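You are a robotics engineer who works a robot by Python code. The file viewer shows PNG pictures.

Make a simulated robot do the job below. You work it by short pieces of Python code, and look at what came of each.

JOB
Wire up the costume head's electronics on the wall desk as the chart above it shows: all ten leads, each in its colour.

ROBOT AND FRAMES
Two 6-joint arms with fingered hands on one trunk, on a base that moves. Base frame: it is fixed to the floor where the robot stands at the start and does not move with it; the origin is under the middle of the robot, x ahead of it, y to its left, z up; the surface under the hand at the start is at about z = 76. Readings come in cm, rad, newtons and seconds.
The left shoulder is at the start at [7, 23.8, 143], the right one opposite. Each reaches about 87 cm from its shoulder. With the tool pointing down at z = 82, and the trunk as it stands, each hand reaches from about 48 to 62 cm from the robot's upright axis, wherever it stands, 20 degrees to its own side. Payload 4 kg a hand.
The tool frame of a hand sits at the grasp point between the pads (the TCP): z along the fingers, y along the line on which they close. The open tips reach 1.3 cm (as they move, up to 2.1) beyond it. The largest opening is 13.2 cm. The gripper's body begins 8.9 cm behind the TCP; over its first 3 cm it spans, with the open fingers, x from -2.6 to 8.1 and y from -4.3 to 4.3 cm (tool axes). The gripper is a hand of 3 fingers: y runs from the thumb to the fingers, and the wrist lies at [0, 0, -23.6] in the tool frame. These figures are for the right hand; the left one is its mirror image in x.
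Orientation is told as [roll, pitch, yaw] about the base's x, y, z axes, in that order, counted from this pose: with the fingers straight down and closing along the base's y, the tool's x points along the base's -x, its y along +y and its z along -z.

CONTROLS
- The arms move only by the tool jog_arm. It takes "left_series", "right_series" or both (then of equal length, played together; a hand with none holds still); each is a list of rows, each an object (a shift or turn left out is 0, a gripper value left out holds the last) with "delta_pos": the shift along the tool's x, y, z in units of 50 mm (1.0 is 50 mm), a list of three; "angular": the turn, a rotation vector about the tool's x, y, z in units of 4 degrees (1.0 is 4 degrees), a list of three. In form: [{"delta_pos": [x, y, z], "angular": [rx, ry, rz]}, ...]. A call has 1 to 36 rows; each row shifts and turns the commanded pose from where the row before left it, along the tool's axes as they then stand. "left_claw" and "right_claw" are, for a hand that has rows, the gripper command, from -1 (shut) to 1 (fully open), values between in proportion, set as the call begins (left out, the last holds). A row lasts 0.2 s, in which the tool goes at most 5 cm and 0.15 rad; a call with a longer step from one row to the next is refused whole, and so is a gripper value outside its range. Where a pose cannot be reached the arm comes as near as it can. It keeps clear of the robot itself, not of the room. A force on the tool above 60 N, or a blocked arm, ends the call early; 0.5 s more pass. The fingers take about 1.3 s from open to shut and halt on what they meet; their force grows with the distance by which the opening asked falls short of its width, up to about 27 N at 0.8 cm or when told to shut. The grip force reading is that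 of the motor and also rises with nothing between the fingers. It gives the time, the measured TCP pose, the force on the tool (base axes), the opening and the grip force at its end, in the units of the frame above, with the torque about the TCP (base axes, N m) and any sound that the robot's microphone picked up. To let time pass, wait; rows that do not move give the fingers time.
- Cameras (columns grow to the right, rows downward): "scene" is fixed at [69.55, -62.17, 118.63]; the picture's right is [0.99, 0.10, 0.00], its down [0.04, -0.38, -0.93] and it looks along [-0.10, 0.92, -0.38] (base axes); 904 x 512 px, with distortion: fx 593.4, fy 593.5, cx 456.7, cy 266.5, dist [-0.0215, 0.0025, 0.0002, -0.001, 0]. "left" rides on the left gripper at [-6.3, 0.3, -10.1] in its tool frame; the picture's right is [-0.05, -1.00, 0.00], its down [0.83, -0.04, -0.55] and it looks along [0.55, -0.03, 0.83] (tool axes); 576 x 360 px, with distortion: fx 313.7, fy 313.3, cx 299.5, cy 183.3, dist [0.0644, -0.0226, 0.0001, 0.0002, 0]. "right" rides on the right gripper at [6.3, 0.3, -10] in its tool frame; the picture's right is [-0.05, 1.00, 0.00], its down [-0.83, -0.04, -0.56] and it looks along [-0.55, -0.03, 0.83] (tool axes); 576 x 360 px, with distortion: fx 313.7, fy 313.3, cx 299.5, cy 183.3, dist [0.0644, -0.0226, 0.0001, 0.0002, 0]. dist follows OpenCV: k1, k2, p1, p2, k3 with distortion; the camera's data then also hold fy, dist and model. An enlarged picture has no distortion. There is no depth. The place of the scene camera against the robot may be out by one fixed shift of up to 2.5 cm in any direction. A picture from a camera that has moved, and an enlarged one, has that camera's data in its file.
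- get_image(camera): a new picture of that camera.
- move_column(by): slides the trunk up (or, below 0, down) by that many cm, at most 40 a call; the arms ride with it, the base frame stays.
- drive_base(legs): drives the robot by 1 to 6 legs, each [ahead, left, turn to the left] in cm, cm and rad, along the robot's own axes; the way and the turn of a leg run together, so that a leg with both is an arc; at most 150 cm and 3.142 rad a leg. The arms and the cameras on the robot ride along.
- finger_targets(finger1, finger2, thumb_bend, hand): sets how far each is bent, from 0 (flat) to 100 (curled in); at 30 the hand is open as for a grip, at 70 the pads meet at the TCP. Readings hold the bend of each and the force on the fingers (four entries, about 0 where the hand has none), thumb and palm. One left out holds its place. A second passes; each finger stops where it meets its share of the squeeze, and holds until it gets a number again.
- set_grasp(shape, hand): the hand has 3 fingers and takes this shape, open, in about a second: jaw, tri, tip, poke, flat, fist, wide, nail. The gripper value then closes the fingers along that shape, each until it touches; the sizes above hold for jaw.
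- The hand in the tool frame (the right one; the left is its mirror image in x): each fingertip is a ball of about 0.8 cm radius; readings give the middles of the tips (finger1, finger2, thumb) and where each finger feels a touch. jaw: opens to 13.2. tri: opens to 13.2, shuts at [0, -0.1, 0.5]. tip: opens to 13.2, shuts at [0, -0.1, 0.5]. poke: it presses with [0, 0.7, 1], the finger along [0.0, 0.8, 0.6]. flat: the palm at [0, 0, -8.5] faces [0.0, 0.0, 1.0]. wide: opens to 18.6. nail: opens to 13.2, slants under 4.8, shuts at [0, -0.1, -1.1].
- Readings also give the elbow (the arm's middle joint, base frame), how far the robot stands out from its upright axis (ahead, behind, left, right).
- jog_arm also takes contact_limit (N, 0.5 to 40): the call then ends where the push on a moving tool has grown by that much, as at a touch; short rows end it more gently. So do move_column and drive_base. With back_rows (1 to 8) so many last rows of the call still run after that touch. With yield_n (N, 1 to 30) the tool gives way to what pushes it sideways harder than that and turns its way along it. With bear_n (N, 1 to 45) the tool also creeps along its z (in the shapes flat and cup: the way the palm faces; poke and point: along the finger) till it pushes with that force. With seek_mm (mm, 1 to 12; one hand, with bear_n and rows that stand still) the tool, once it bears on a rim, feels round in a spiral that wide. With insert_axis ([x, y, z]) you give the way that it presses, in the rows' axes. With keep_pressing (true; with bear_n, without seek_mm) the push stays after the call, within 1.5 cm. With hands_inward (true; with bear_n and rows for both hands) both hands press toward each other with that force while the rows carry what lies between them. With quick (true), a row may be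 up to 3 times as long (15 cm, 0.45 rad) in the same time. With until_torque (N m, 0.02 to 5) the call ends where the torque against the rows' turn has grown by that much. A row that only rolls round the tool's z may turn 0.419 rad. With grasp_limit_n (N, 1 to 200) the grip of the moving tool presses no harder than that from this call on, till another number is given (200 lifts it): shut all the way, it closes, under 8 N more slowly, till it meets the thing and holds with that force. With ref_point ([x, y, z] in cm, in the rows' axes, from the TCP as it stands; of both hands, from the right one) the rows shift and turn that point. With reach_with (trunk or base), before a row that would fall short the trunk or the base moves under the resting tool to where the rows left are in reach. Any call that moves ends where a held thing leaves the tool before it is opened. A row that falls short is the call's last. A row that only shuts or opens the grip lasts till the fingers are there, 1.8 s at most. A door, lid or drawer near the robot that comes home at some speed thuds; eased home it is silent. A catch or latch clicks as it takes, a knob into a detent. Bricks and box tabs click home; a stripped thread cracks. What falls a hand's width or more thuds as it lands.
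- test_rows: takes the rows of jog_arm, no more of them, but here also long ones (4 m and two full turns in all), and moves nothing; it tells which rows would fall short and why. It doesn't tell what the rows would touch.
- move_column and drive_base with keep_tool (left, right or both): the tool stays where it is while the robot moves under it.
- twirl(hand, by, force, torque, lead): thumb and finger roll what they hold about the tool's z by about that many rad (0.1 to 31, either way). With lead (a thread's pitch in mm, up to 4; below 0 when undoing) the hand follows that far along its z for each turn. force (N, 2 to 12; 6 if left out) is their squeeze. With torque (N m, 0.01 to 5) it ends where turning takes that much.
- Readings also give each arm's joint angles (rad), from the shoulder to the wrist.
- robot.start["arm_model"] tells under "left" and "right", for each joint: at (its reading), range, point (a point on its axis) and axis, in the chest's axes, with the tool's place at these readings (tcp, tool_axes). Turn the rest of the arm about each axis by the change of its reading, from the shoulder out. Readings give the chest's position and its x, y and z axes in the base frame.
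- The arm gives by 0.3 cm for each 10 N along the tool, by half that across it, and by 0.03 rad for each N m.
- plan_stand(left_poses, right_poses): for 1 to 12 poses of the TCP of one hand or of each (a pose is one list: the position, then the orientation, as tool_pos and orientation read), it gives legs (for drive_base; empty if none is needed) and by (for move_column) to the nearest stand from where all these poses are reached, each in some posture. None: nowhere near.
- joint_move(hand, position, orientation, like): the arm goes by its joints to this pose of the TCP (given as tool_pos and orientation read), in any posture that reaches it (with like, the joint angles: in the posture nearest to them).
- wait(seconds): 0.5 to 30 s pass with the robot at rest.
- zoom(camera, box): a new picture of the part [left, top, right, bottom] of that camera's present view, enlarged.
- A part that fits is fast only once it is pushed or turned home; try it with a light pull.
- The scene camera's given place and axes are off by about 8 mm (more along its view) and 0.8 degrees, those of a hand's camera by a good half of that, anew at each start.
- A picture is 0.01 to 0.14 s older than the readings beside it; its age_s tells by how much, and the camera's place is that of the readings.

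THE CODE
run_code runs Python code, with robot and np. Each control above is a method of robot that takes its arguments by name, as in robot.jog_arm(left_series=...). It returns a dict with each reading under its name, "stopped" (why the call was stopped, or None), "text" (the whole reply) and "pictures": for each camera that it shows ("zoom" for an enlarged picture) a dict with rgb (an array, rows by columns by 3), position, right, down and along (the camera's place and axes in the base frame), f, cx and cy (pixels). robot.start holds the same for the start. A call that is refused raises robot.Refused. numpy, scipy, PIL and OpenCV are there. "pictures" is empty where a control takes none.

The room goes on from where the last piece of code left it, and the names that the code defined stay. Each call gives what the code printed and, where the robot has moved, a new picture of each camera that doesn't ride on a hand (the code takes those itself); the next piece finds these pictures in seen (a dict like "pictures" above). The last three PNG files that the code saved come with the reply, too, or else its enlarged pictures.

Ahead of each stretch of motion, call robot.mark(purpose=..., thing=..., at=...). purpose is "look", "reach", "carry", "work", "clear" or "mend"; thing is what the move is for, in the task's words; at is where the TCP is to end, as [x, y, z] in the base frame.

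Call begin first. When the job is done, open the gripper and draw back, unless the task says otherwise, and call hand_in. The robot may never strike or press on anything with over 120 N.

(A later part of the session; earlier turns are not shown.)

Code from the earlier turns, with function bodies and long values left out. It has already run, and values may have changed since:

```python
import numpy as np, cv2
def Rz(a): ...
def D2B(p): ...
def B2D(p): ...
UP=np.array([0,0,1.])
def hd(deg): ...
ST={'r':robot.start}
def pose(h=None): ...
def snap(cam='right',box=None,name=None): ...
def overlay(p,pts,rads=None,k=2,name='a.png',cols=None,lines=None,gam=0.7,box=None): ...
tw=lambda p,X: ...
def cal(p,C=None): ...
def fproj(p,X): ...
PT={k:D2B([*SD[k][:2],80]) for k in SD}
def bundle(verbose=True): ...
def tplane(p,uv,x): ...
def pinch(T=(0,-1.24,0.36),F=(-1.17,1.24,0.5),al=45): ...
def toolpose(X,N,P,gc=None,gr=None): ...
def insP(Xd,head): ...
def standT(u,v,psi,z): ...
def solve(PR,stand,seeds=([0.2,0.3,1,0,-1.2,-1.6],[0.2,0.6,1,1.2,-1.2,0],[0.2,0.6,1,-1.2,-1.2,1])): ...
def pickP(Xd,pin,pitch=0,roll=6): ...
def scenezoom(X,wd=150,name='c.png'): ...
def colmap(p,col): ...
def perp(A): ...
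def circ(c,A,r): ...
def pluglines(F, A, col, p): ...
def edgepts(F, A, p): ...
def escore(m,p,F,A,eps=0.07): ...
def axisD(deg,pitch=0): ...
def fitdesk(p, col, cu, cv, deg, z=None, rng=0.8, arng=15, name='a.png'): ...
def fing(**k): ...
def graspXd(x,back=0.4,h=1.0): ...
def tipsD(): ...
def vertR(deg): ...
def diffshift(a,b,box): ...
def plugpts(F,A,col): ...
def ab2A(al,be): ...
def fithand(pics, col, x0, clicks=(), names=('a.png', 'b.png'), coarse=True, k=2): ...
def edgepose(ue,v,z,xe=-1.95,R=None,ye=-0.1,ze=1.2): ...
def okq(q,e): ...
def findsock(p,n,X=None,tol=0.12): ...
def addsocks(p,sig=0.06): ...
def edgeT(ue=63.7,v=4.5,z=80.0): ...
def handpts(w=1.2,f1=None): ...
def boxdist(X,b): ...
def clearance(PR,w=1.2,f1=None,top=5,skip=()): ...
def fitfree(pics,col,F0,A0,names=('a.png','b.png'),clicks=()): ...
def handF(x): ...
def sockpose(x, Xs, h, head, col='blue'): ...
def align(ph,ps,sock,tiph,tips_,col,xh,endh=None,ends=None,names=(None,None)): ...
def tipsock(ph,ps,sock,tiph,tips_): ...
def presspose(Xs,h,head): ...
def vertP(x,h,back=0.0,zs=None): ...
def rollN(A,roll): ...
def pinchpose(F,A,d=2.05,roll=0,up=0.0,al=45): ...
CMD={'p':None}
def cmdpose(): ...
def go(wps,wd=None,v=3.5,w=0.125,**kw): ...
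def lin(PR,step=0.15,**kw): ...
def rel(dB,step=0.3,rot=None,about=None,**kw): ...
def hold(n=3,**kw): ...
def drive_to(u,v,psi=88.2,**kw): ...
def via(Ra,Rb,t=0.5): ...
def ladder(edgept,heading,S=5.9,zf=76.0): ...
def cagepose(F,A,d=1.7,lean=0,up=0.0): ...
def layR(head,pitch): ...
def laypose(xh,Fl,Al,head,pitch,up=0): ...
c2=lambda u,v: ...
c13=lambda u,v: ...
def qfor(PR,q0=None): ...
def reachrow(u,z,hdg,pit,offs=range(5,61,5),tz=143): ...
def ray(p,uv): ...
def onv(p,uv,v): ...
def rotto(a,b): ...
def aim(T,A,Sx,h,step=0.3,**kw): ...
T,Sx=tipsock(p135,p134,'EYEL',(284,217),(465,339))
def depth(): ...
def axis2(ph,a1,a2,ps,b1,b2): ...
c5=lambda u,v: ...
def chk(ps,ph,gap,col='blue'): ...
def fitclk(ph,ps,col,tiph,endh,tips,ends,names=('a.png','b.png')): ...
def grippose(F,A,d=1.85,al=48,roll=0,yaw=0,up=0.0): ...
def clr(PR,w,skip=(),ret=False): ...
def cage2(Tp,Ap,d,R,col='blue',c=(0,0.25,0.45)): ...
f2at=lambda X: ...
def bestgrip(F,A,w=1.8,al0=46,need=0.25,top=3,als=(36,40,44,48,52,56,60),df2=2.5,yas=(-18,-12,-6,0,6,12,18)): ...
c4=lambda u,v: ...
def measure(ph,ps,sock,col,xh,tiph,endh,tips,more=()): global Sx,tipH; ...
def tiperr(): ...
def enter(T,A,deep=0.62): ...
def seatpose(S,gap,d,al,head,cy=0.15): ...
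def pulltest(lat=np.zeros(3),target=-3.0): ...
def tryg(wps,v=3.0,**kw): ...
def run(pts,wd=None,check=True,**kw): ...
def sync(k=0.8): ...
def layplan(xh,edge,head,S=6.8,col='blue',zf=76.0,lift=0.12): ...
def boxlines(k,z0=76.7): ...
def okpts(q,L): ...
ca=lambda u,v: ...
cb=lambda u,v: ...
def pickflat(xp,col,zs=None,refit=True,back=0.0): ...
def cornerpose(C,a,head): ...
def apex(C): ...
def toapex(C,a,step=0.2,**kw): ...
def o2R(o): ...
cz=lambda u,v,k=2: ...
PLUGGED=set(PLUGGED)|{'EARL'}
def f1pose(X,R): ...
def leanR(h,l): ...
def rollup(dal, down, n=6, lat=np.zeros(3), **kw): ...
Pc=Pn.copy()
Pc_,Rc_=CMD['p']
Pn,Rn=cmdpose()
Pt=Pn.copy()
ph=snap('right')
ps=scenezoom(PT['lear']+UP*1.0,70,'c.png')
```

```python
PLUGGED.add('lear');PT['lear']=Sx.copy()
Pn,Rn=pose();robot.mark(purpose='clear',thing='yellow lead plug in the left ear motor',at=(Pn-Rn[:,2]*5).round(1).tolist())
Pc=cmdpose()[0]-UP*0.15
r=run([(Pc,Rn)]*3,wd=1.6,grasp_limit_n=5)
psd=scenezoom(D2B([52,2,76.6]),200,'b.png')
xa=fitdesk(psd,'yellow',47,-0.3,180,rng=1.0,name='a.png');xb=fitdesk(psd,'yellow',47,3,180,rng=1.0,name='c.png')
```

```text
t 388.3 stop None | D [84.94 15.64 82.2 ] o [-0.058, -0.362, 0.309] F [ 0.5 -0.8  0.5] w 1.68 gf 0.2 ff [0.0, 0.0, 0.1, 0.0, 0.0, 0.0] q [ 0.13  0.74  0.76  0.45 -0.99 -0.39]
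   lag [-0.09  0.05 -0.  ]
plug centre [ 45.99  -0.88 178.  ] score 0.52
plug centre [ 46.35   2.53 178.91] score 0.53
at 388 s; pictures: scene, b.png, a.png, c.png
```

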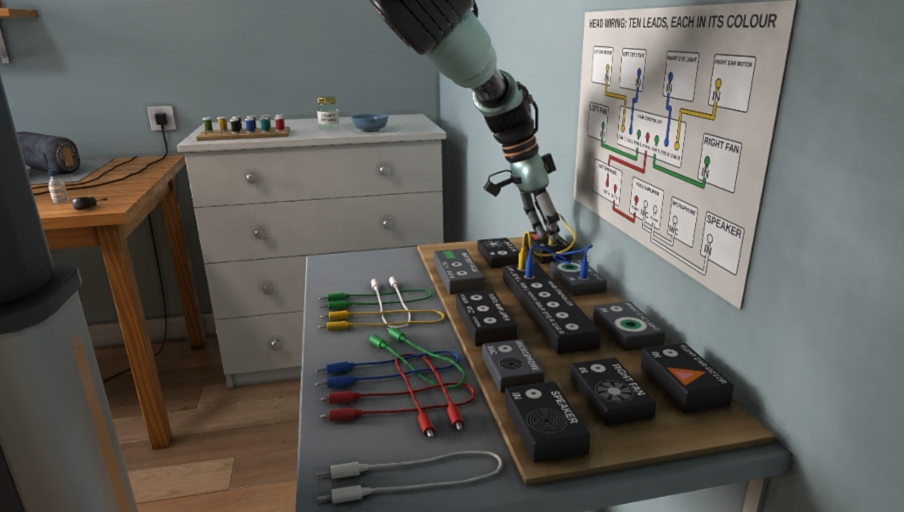

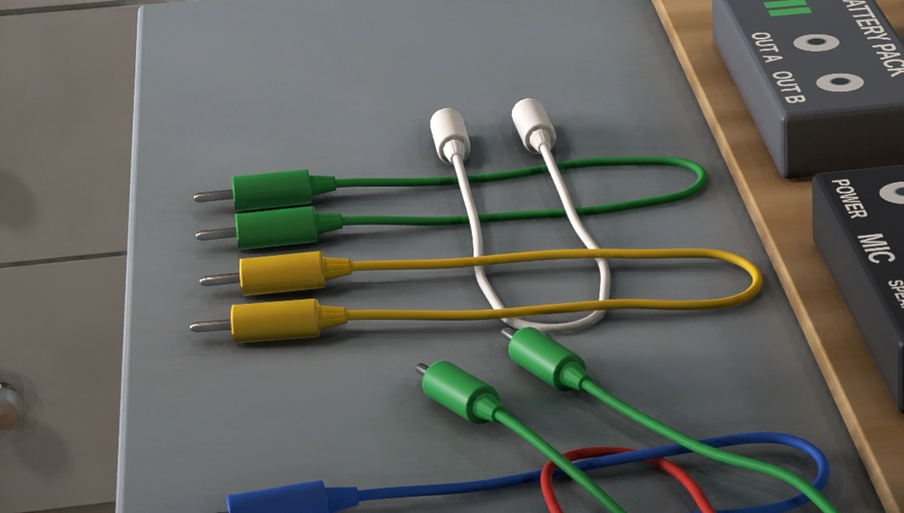

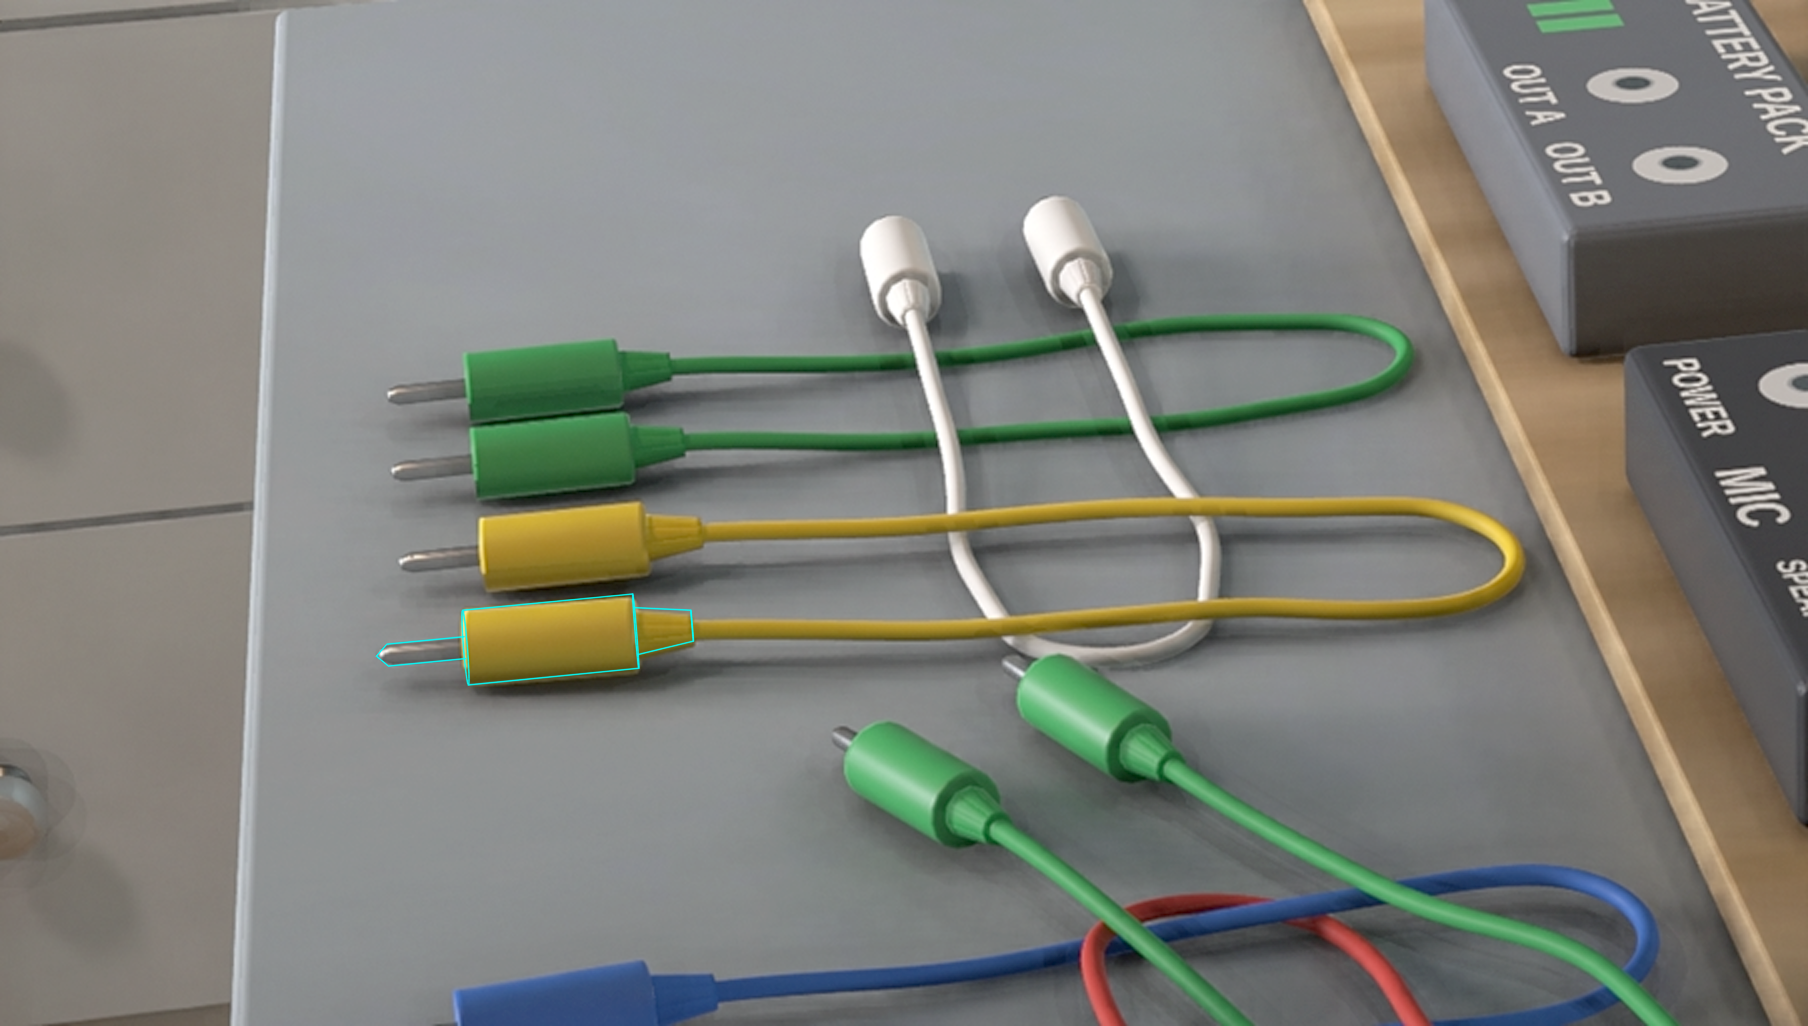

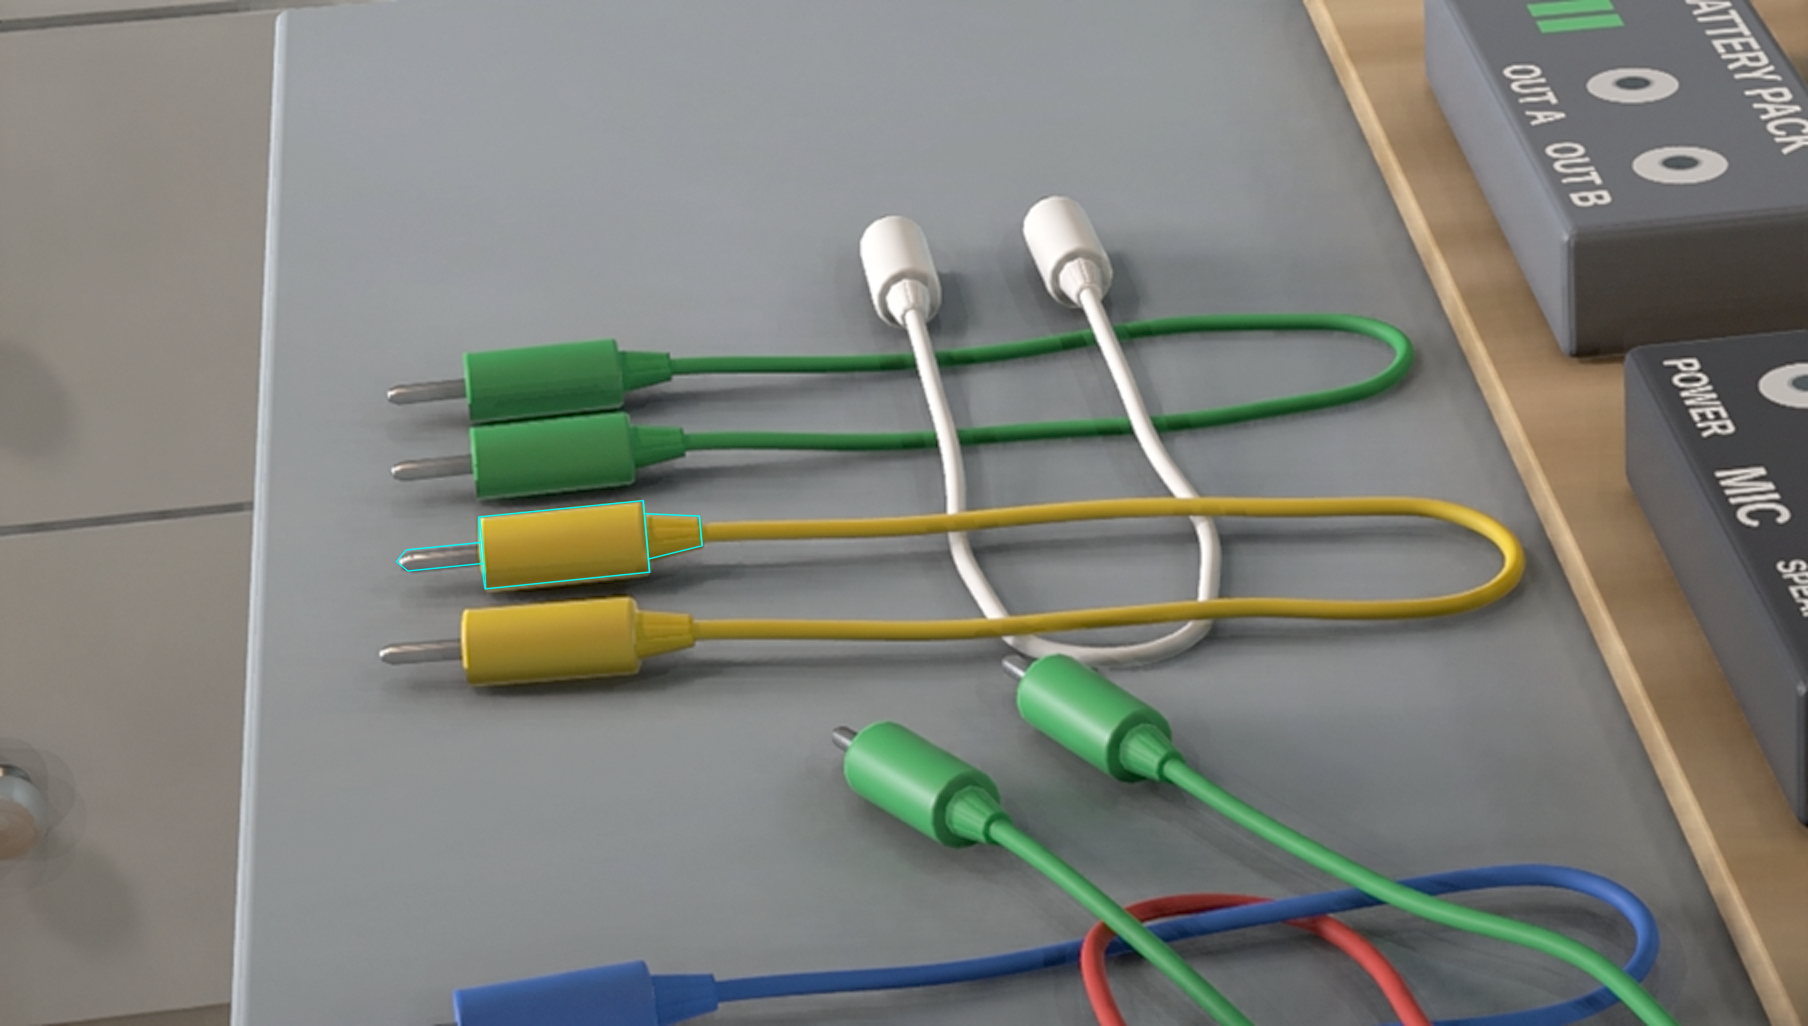

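```python
Pn,Rn=cmdpose()
hov=vertP(xa+[0,15.8,0],7.5)
wps=[(Pn-Rn[:,2]*2.5+UP*0.3,Rn),(Pn-Rn[:,2]*6.5+UP*0.3,Rn),(D2B([70,16,91]),via(Rn,hov[1],0.3)),(D2B([55,15.5,88]),via(Rn,hov[1],0.85)),hov]
robot.mark(purpose='reach',thing='second yellow lead',at=vertP(xa,0.72)[0].round(1).tolist())
r=tryg(wps,v=4.0,wd=1.5)
r=drive_to(13.4,-32)
ph=snap('right');x=fitdesk(ph,'yellow',xa[0],xa[1],xa[2],rng=0.75,arng=0)
```

```text
sim n 13 err 0.01 marg [0.85 0.69 0.68 2.22 0.48 2.68] maxdq 0.23 min|q5| 1.08 qend [-0.29  0.28  1.81  0.27 -1.5   0.07]
min clr (np.float64(5.526523206726316), ('f2nail', 'Plear'))
t 391.5 stop None | D [45.86 14.99 83.95] o [0.001, -0.001, 0.284] F [ 1.2  0.2 -0.1] w 1.61 gf 0.0 ff [0.0, 0.0, 0.0, 0.0, 0.1, 0.0] q [-0.3   0.3   1.82  0.28 -1.5   0.07]
   lag [-0.13  0.04 -0.02]
base [ 13.  -31.8   0. ] 88.2
t 393.1 stop None | D [45.83 -0.32 83.92] o [-0.005, -0.001, 0.286] F [1.1 0.6 0. ] w 1.61 gf 0.0 ff [0.1, 0.0, 0.0, 0.1, 0.0, 0.1] q [-0.3   0.3   1.82  0.28 -1.5   0.07]
plug centre [ 45.97  -1.09 173.06] score 0.53
at 393 s; pictures: scene, a.png
```

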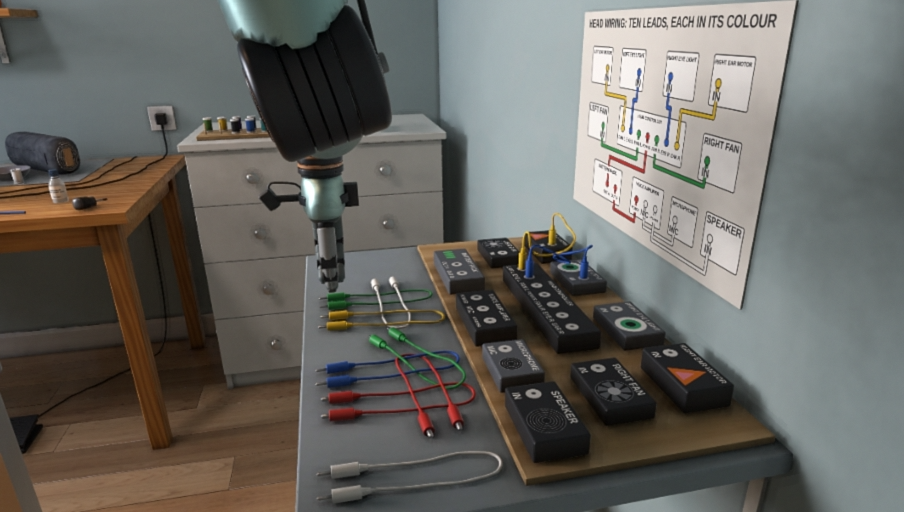

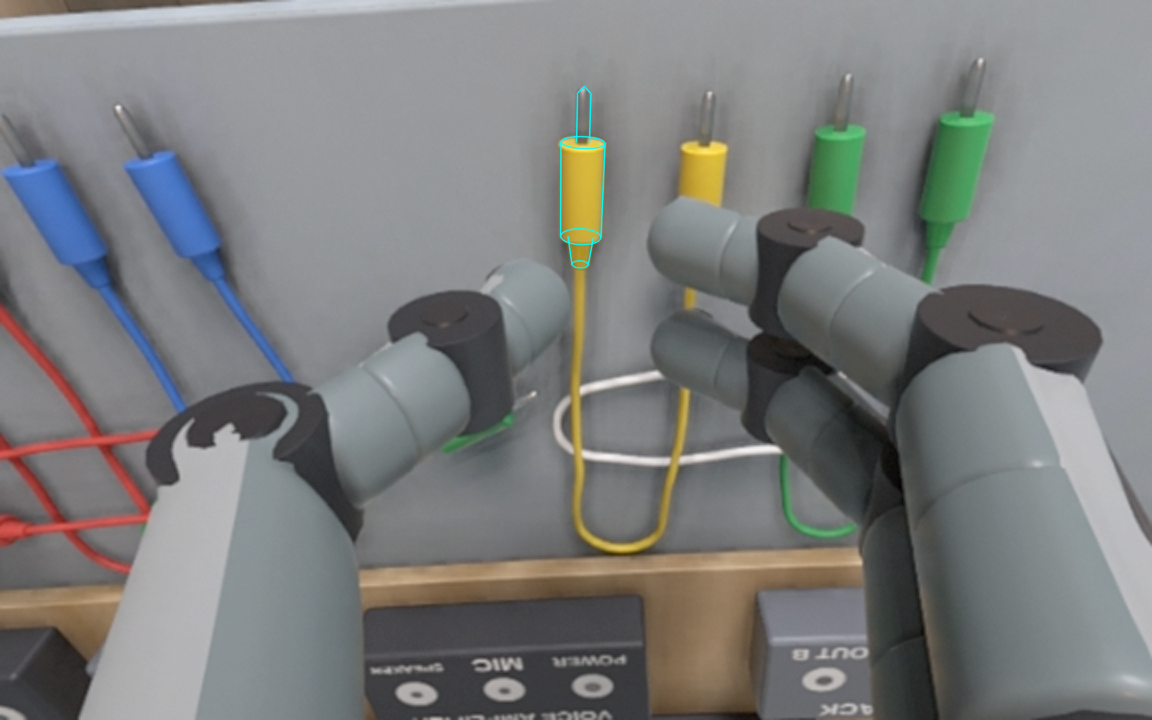

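```python
x[2]=175
pickflat(x,'yellow')
ph=snap('right',name='a.png')
```

```text
t 395.1 stop None | D [46.04 -1.34 78.83] o [0.006, 0.003, 0.228] F [ 0.4 -0.8  0.9] w 1.61 gf 0.0 ff [0.0, 0.0, 0.0, 0.1, 0.0, 0.0] q [-0.29  0.25  1.64  0.25 -1.34  0.08]
   lag [ 0.07 -0.28  0.06]
plug centre [ 45.9   -1.15 173.23] score 0.56
t 396.9 stop stopped in row 5 (right hand): the force on the tool changed by as much as was asked; the commanded pose now lies on the row's line, as far along as the tool got | D [46.08 -1.19 77.48] o [0.0, -0.001, 0.191] F [-0.1  0.6 -0.7] w 1.61 gf 0.1 ff [0.0, 0.1, 0.0, 0.0, 0.0, 0.1] q [-0.27  0.23  1.58  0.23 -1.31  0.1 ]
plug in tool [0.18 0.02 0.88]
t 397.5 stop None | D [46.07 -1.17 77.46] o [0.0, -0.001, 0.192] F [ 0.7 -0.8  3.6] w 1.61 gf 0.2 ff [0.1, 0.0, 0.0, 0.0, 3.5, 0.0] q [-0.26  0.23  1.58  0.23 -1.31  0.1 ]
t 398.4 stop None | D [46.05 -1.18 77.45] o [-0.002, -0.001, 0.192] F [ 0.3 -0.5  1.8] w 0.99 gf 5.2 ff [1.5, 1.6, 0.0, 0.0, 5.3, 0.0] q [-0.26  0.23  1.58  0.23 -1.31  0.1 ]
[[1.19, 1.03, 0.49], [-1.26, 1.15, 0.53], [-0.04, -1.4, 0.39]] [[1.19, 0.49, 0.72], [-1.24, 0.5, 0.71], [0.04, -1.17, 0.93]]
at 398 s; pictures: scene, z.png, a.png
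```

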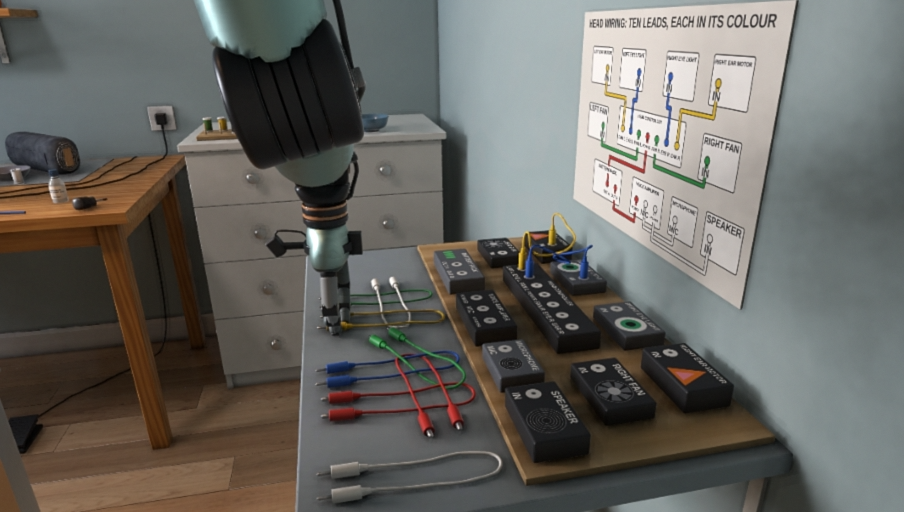

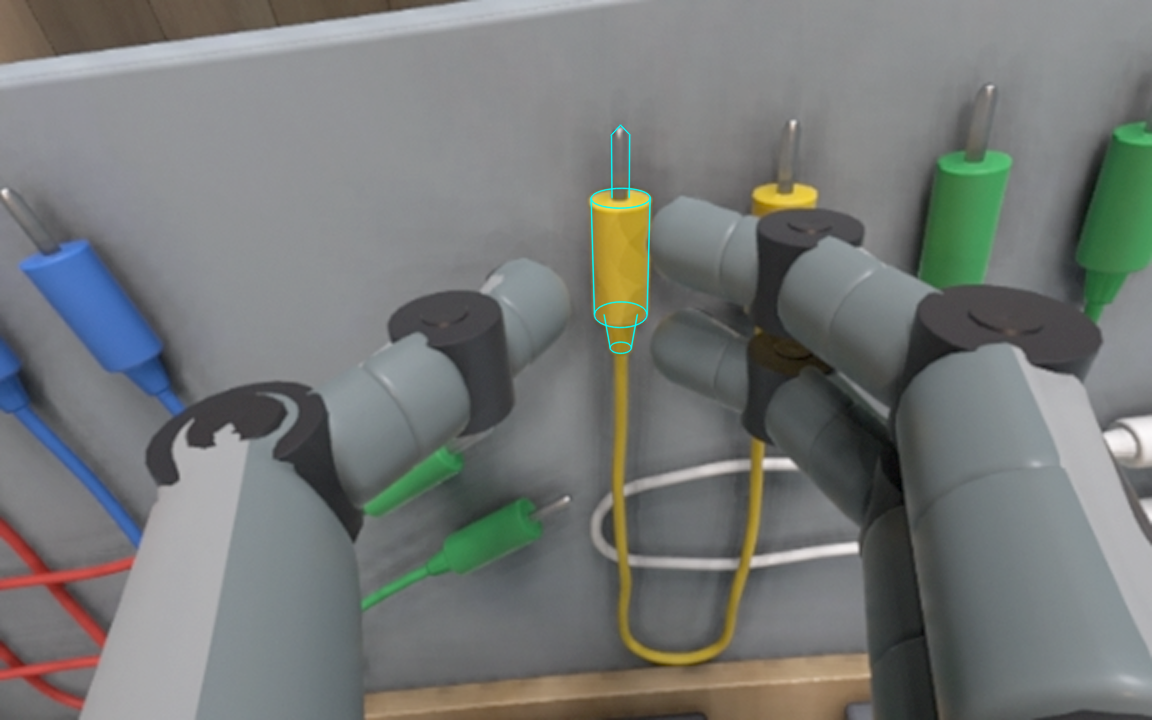

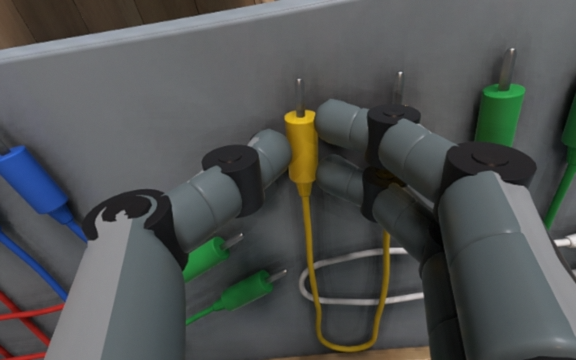

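```python
Ca=D2B([63.85,-0.3,79.45])
robot.mark(purpose='carry',thing='second yellow lead plug',at=cornerpose(Ca,(-1.0,-0.2,1.7),165)[0].round(1).tolist())
Pn,Rn=pose()
r=tryg([(Pn+UP*1.5,Rn),(D2B([50,-1.0,84.0]),vertR(172)),(D2B([58.5,-0.3,85.5]),vertR(168))],v=2.5)
print(ST['r']['right_fingertips'],ST['r'].get('right_touch'))
ph=snap('right');ps=scenezoom(D2B([61,-1,82]),140,'b.png')
xh=fithand([ph,ps],'yellow',np.array([0.1,-0.1,0.8,88,0]),names=('a.png',None))
overlay(cal(ph),[],lines=boxlines('amp',76.95)+boxlines('bat',76.95),name='c.png');overlay(cal(ps),[],lines=boxlines('amp',76.95)+boxlines('bat',76.95),name='b.png',k=1.3);
```

```text
sim n 8 err 0.00 marg [0.85 0.65 0.75 2.19 0.56 2.76] maxdq 0.08 min|q5| 1.35 qend [-0.29  0.69  1.66  0.68 -1.35  0.24]
min clr (np.float64(5.605423132809475), ('thnail', 'desk'))
t 400.5 stop None | D [58.52 -0.32 85.42] o [0.007, 0.002, 0.106] F [ 0.4 -0.   0.1] w 0.87 gf 5.1 ff [1.9, 1.9, 0.1, 0.0, 3.9, 0.1] q [-0.31  0.7   1.67  0.68 -1.33  0.25]
   lag [ 0.02 -0.02 -0.08]
[[1.19, 1.03, 0.49], [-1.26, 1.15, 0.53], [0.02, -1.3, 0.38]] [[1.26, 0.55, 0.72], [-1.22, 0.46, 0.69], [0.04, -0.6, 0.56]]
in hand [-4.000e-02 -9.000e-02  7.800e-01  8.999e+01 -5.300e-01] score [np.float64(0.39), np.float64(0.38)] click 0.0
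   tip s 1.22 dist 1.17 [ 0.01  1.13 -0.29]
   tip s -1.23 dist 1.25 [ 0.01  1.23 -0.25]
   tip s 0.07 dist 1.28 [-0.01 -1.21 -0.4 ]
at 401 s; pictures: scene, a.png, c.png, b.png
```

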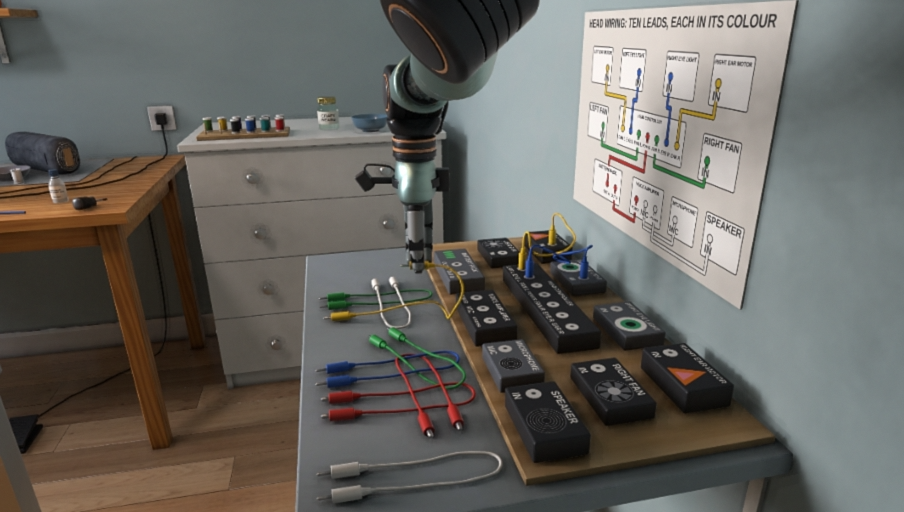

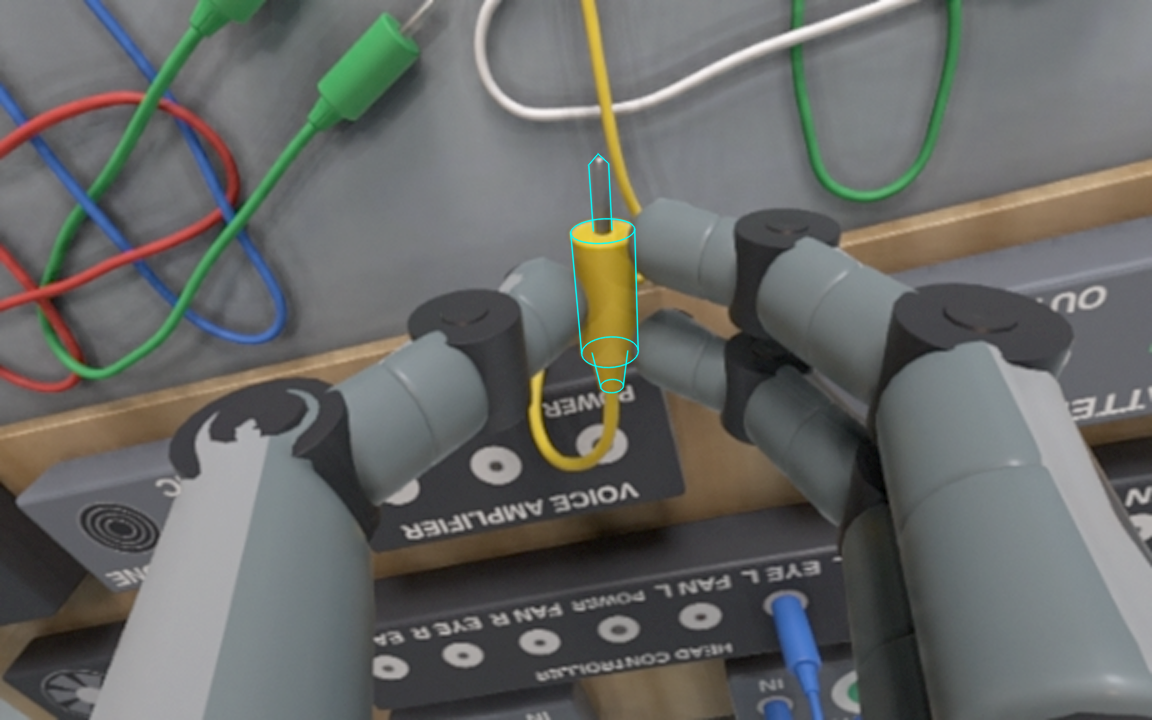

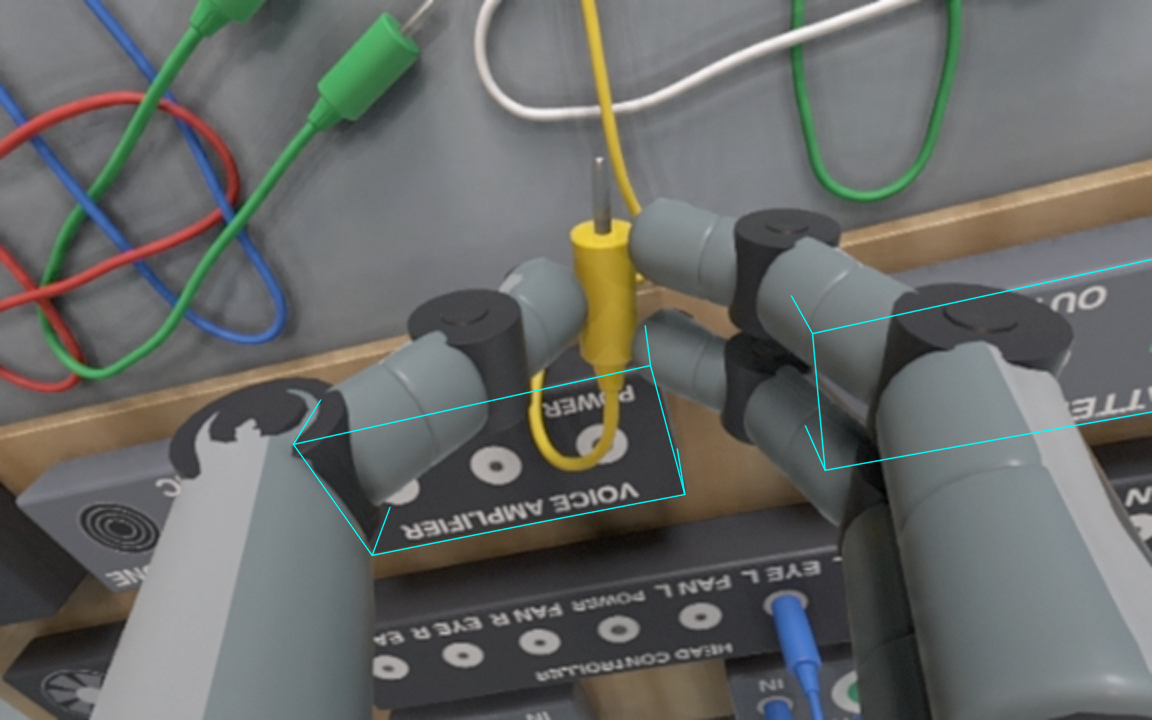

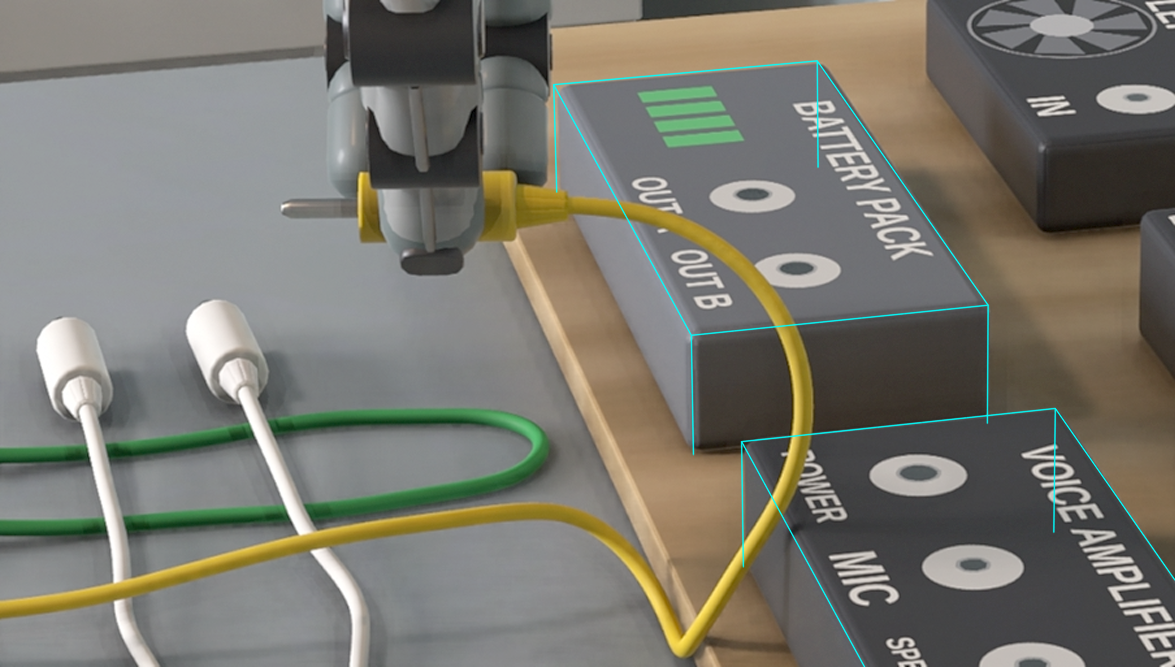

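```python
def pivot(C,head,xa_=-1.12,zs=(1.3,1.1,0.95,0.8,0.65),via_=None,v=2.0):
    PRh=cornerpose(C,(xa_,-0.2,1.7),head)
    tryg((via_ if via_ is not None else [(PRh[0]+UP*2.2,PRh[1])])+[PRh],v=v)
    print('apex',apex(C),ST['r']['right_fingertips'])
    if min(ST['r']['right_finger forces'][:2])<0.4: raise RuntimeError('grip changed')
    robot.mark(purpose='work',thing='plug: tilt it in the fingers on a module corner',at=cornerpose(C,(xa_,-0.2,zs[-1]),head)[0].round(1).tolist())
    off=(cmdpose()[0]-pose()[0])*0.6
    r=run([(cornerpose(C,(xa_,-0.2,z),head)[0]+off,vertR(head)) for z in zs],contact_limit=10)
    print('apex',apex(C),ST['r']['right_fingertips'],ST['r'].get('right_touch'))
pivot(Ca,165,xa_=-1.05)
ph=snap('right');ps=scenezoom(Ca,120,'b.png')
x2=fithand([ph,ps],'yellow',np.r_[xh[:2],0.6,62,xh[4]])
```

```text
sim n 5 err 0.00 marg [0.86 1.06 0.89 2.13 0.69 2.77] maxdq 0.08 min|q5| 1.23 qend [-0.2   0.66  1.39  0.68 -1.23  0.12]
min clr (np.float64(1.6696091092534686), ('thnail', 'amp'))
t 402.2 stop None | D [62.83  0.18 80.99] o [0.001, 0.004, 0.055] F [-0.4  0.1  0.3] w 0.87 gf 4.9 ff [1.7, 1.9, 0.0, 0.1, 3.7, 0.0] q [-0.21  0.66  1.39  0.7  -1.22  0.12]
   lag [-0.06  0.02 -0.16]
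apex [-1.11 -0.21  1.54] [[1.19, 1.03, 0.49], [-1.19, 1.25, 0.45], [0.02, -1.3, 0.38]]
t 403.7 stop None | D [62.75  0.15 80.23] o [-0.001, -0.004, 0.054] F [-2.7  0.2  2. ] w 0.75 gf 5.7 ff [0.6, 2.5, 0.0, 0.1, 4.2, 0.0] q [-0.2   0.64  1.36  0.67 -1.21  0.1 ]
   lag [-0.16 -0.01  0.09]
apex [-1.18 -0.15  0.78] [[1.18, 0.76, 0.38], [-1.24, 1.09, 0.51], [-0.03, -1.23, 0.24]] [[0.7, 0.62, 1.3], [-0.9, 0.52, 0.4], [-0.29, -0.5, 0.47]]
in hand [-0.24  0.08  0.93 41.44  8.04] score [np.float64(0.26), np.float64(0.21)] click 0.0
   tip s 0.61 dist 1.55 [ 1.01  0.6  -1.01]
   tip s -0.83 dist 1.23 [-0.46  1.13  0.19]
   tip s -0.56 dist 1.38 [ 0.57 -1.23 -0.28]
at 404 s; pictures: scene, a.png, b.png
```

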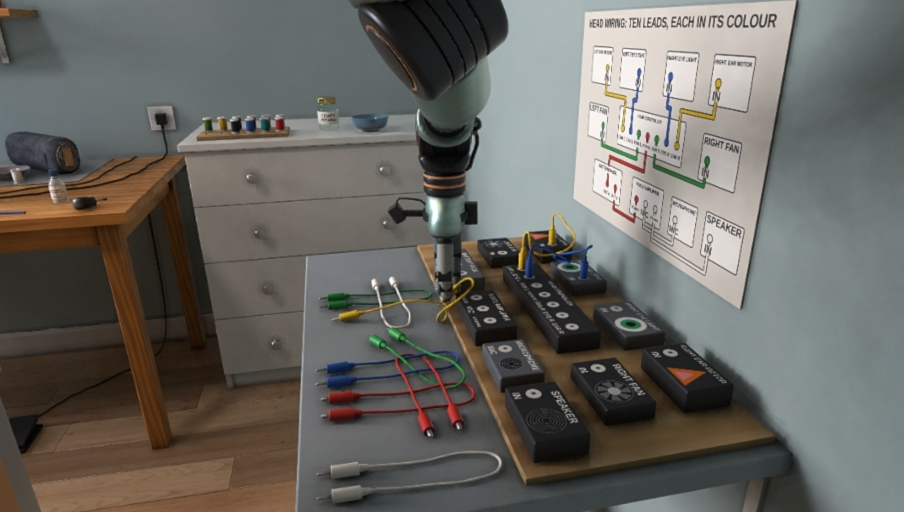

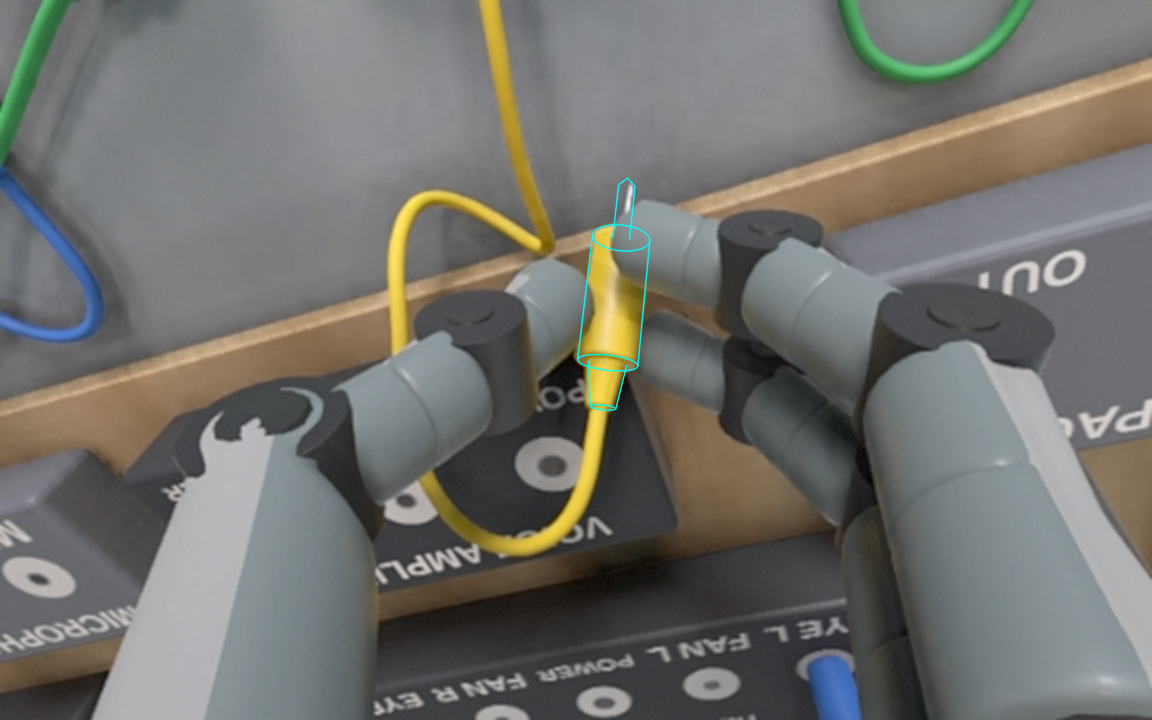

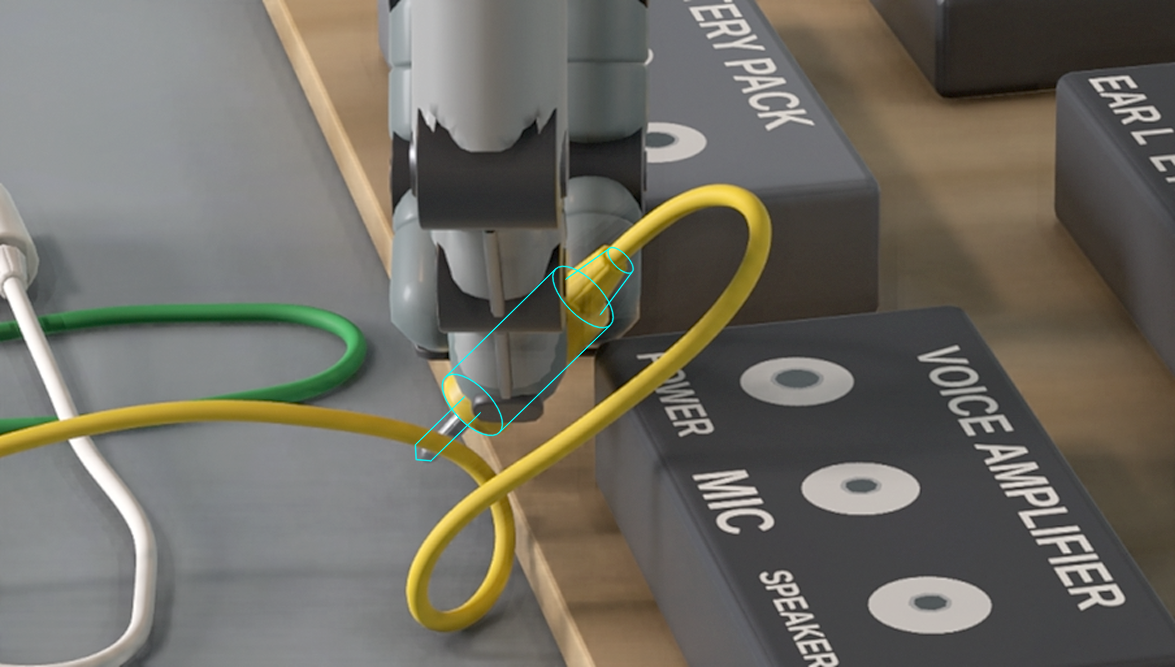

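```python
xh=x2.copy();xg=np.array([-0.14,0.28,0.95,28,8.])
PRs=sockpose(xg,PT['EARR'],2.3,-72,'yellow');print(B2D(PRs[0]),qfor(PRs))
robot.mark(purpose='carry',thing='second yellow lead plug to EAR R',at=PRs[0].round(1).tolist())
Pn,Rn=cmdpose()
r=tryg([(Pn+UP*2.0+hd(165)*0.4,Rn),(D2B([64.0,-2.5,86]),via(Rn,PRs[1],0.3)),(D2B([68.5,-7.5,87]),via(Rn,PRs[1],0.65))],v=2.0)
print(ST['r']['right_fingertips'],ST['r'].get('right_touch'))
ph=snap('right');ps=scenezoom(D2B([64,-5,82]),190,'b.png')
x2=fithand([ph,ps],'yellow',np.r_[xh[:3],34,xh[4]])
```

```text
[ 75.94186493 -14.51390689  84.12871611] (array([-0.22277445,  0.81963656,  1.16940743,  0.62678915, -1.50352634,
        0.69583028]), np.float64(0.001222713610720557), np.float64(0.5036036554060246))
sim n 9 err 0.01 marg [0.87 1.05 0.95 2.18 0.47 2.33] maxdq 0.12 min|q5| 1.24 qend [-0.28  0.83  1.51  0.68 -1.54  0.67]
min clr (np.float64(3.5446958646577302), ('f2nail', 'amp'))
t 406.1 stop None | D [68.49 -7.52 86.95] o [-0.14, -0.307, -0.384] F [-0.1  1.  -0.3] w 0.81 gf 3.8 ff [0.2, 2.2, 0.0, 0.1, 2.2, 0.0] q [-0.3   0.84  1.52  0.69 -1.54  0.68]
   lag [-0.01 -0.02 -0.05]
[[1.24, 0.86, 0.33], [-1.24, 1.09, 0.51], [-0.01, -1.29, 0.43]] [None, [-0.95, 0.43, 0.58], [-0.31, -0.59, 0.49]]
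in hand [-0.18  0.07  0.9  41.44  8.72] score [np.float64(0.33), np.float64(0.34)] click 0.0
   tip s 0.63 dist 1.60 [ 1.01  0.69 -1.03]
   tip s -0.83 dist 1.28 [-0.52  1.14  0.22]
   tip s -0.44 dist 1.38 [ 0.46 -1.29 -0.14]
at 406 s; pictures: scene, a.png, b.png
```

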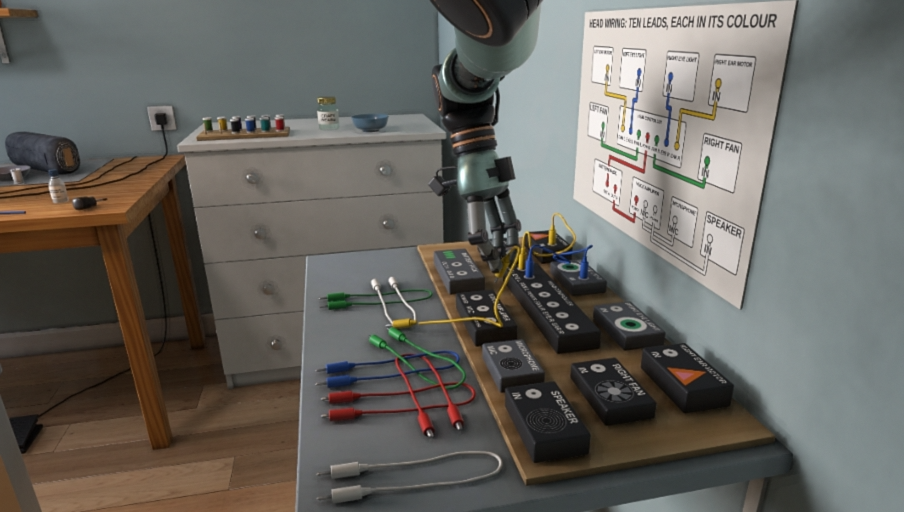

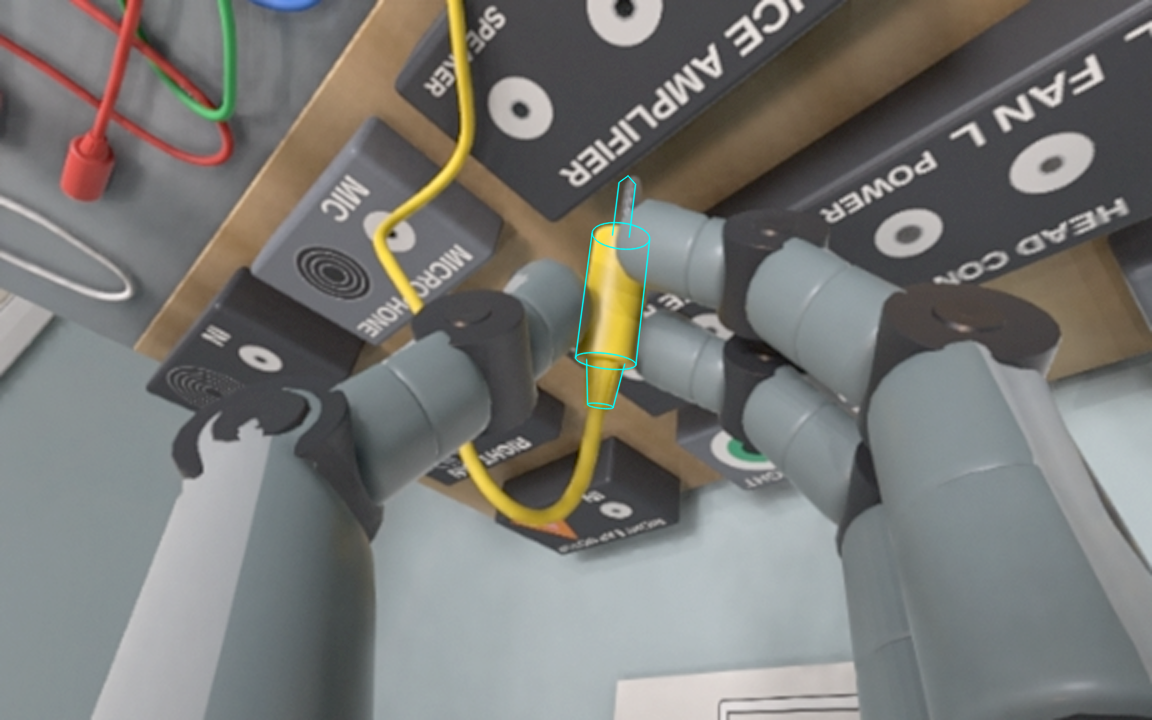

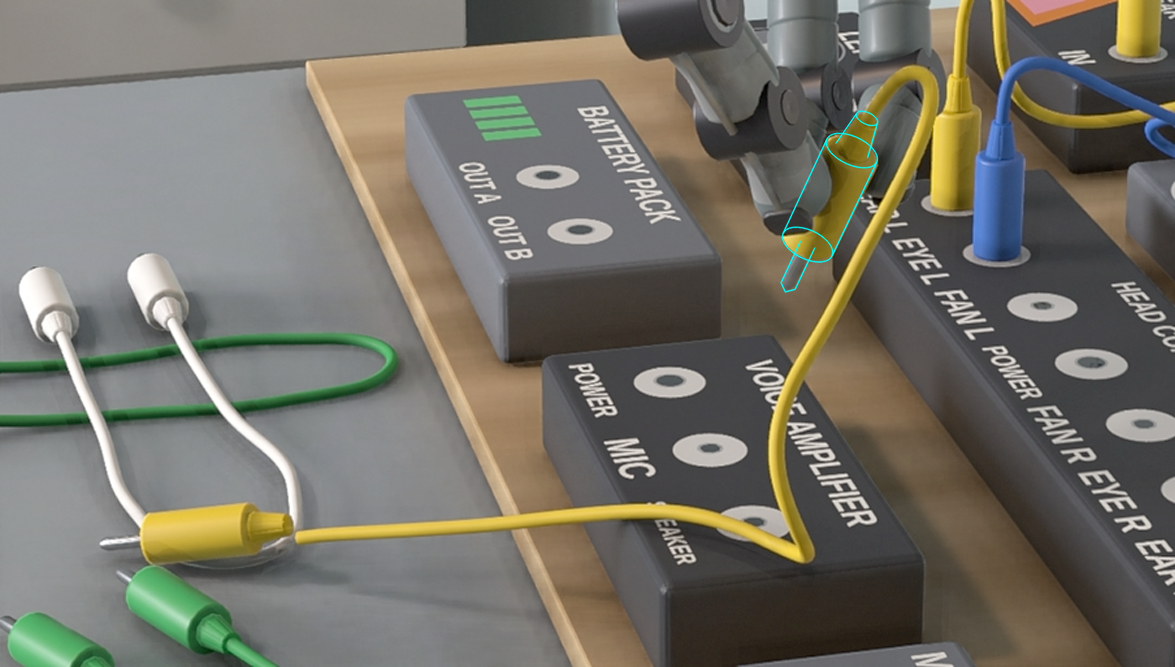

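```python
xh=x2.copy();ps=scenezoom(D2B([55,-2,76.6]),70,'b.png');pl=snap('right',name='a.png')
```

```text
at 407 s; pictures: b.png, a.png
```

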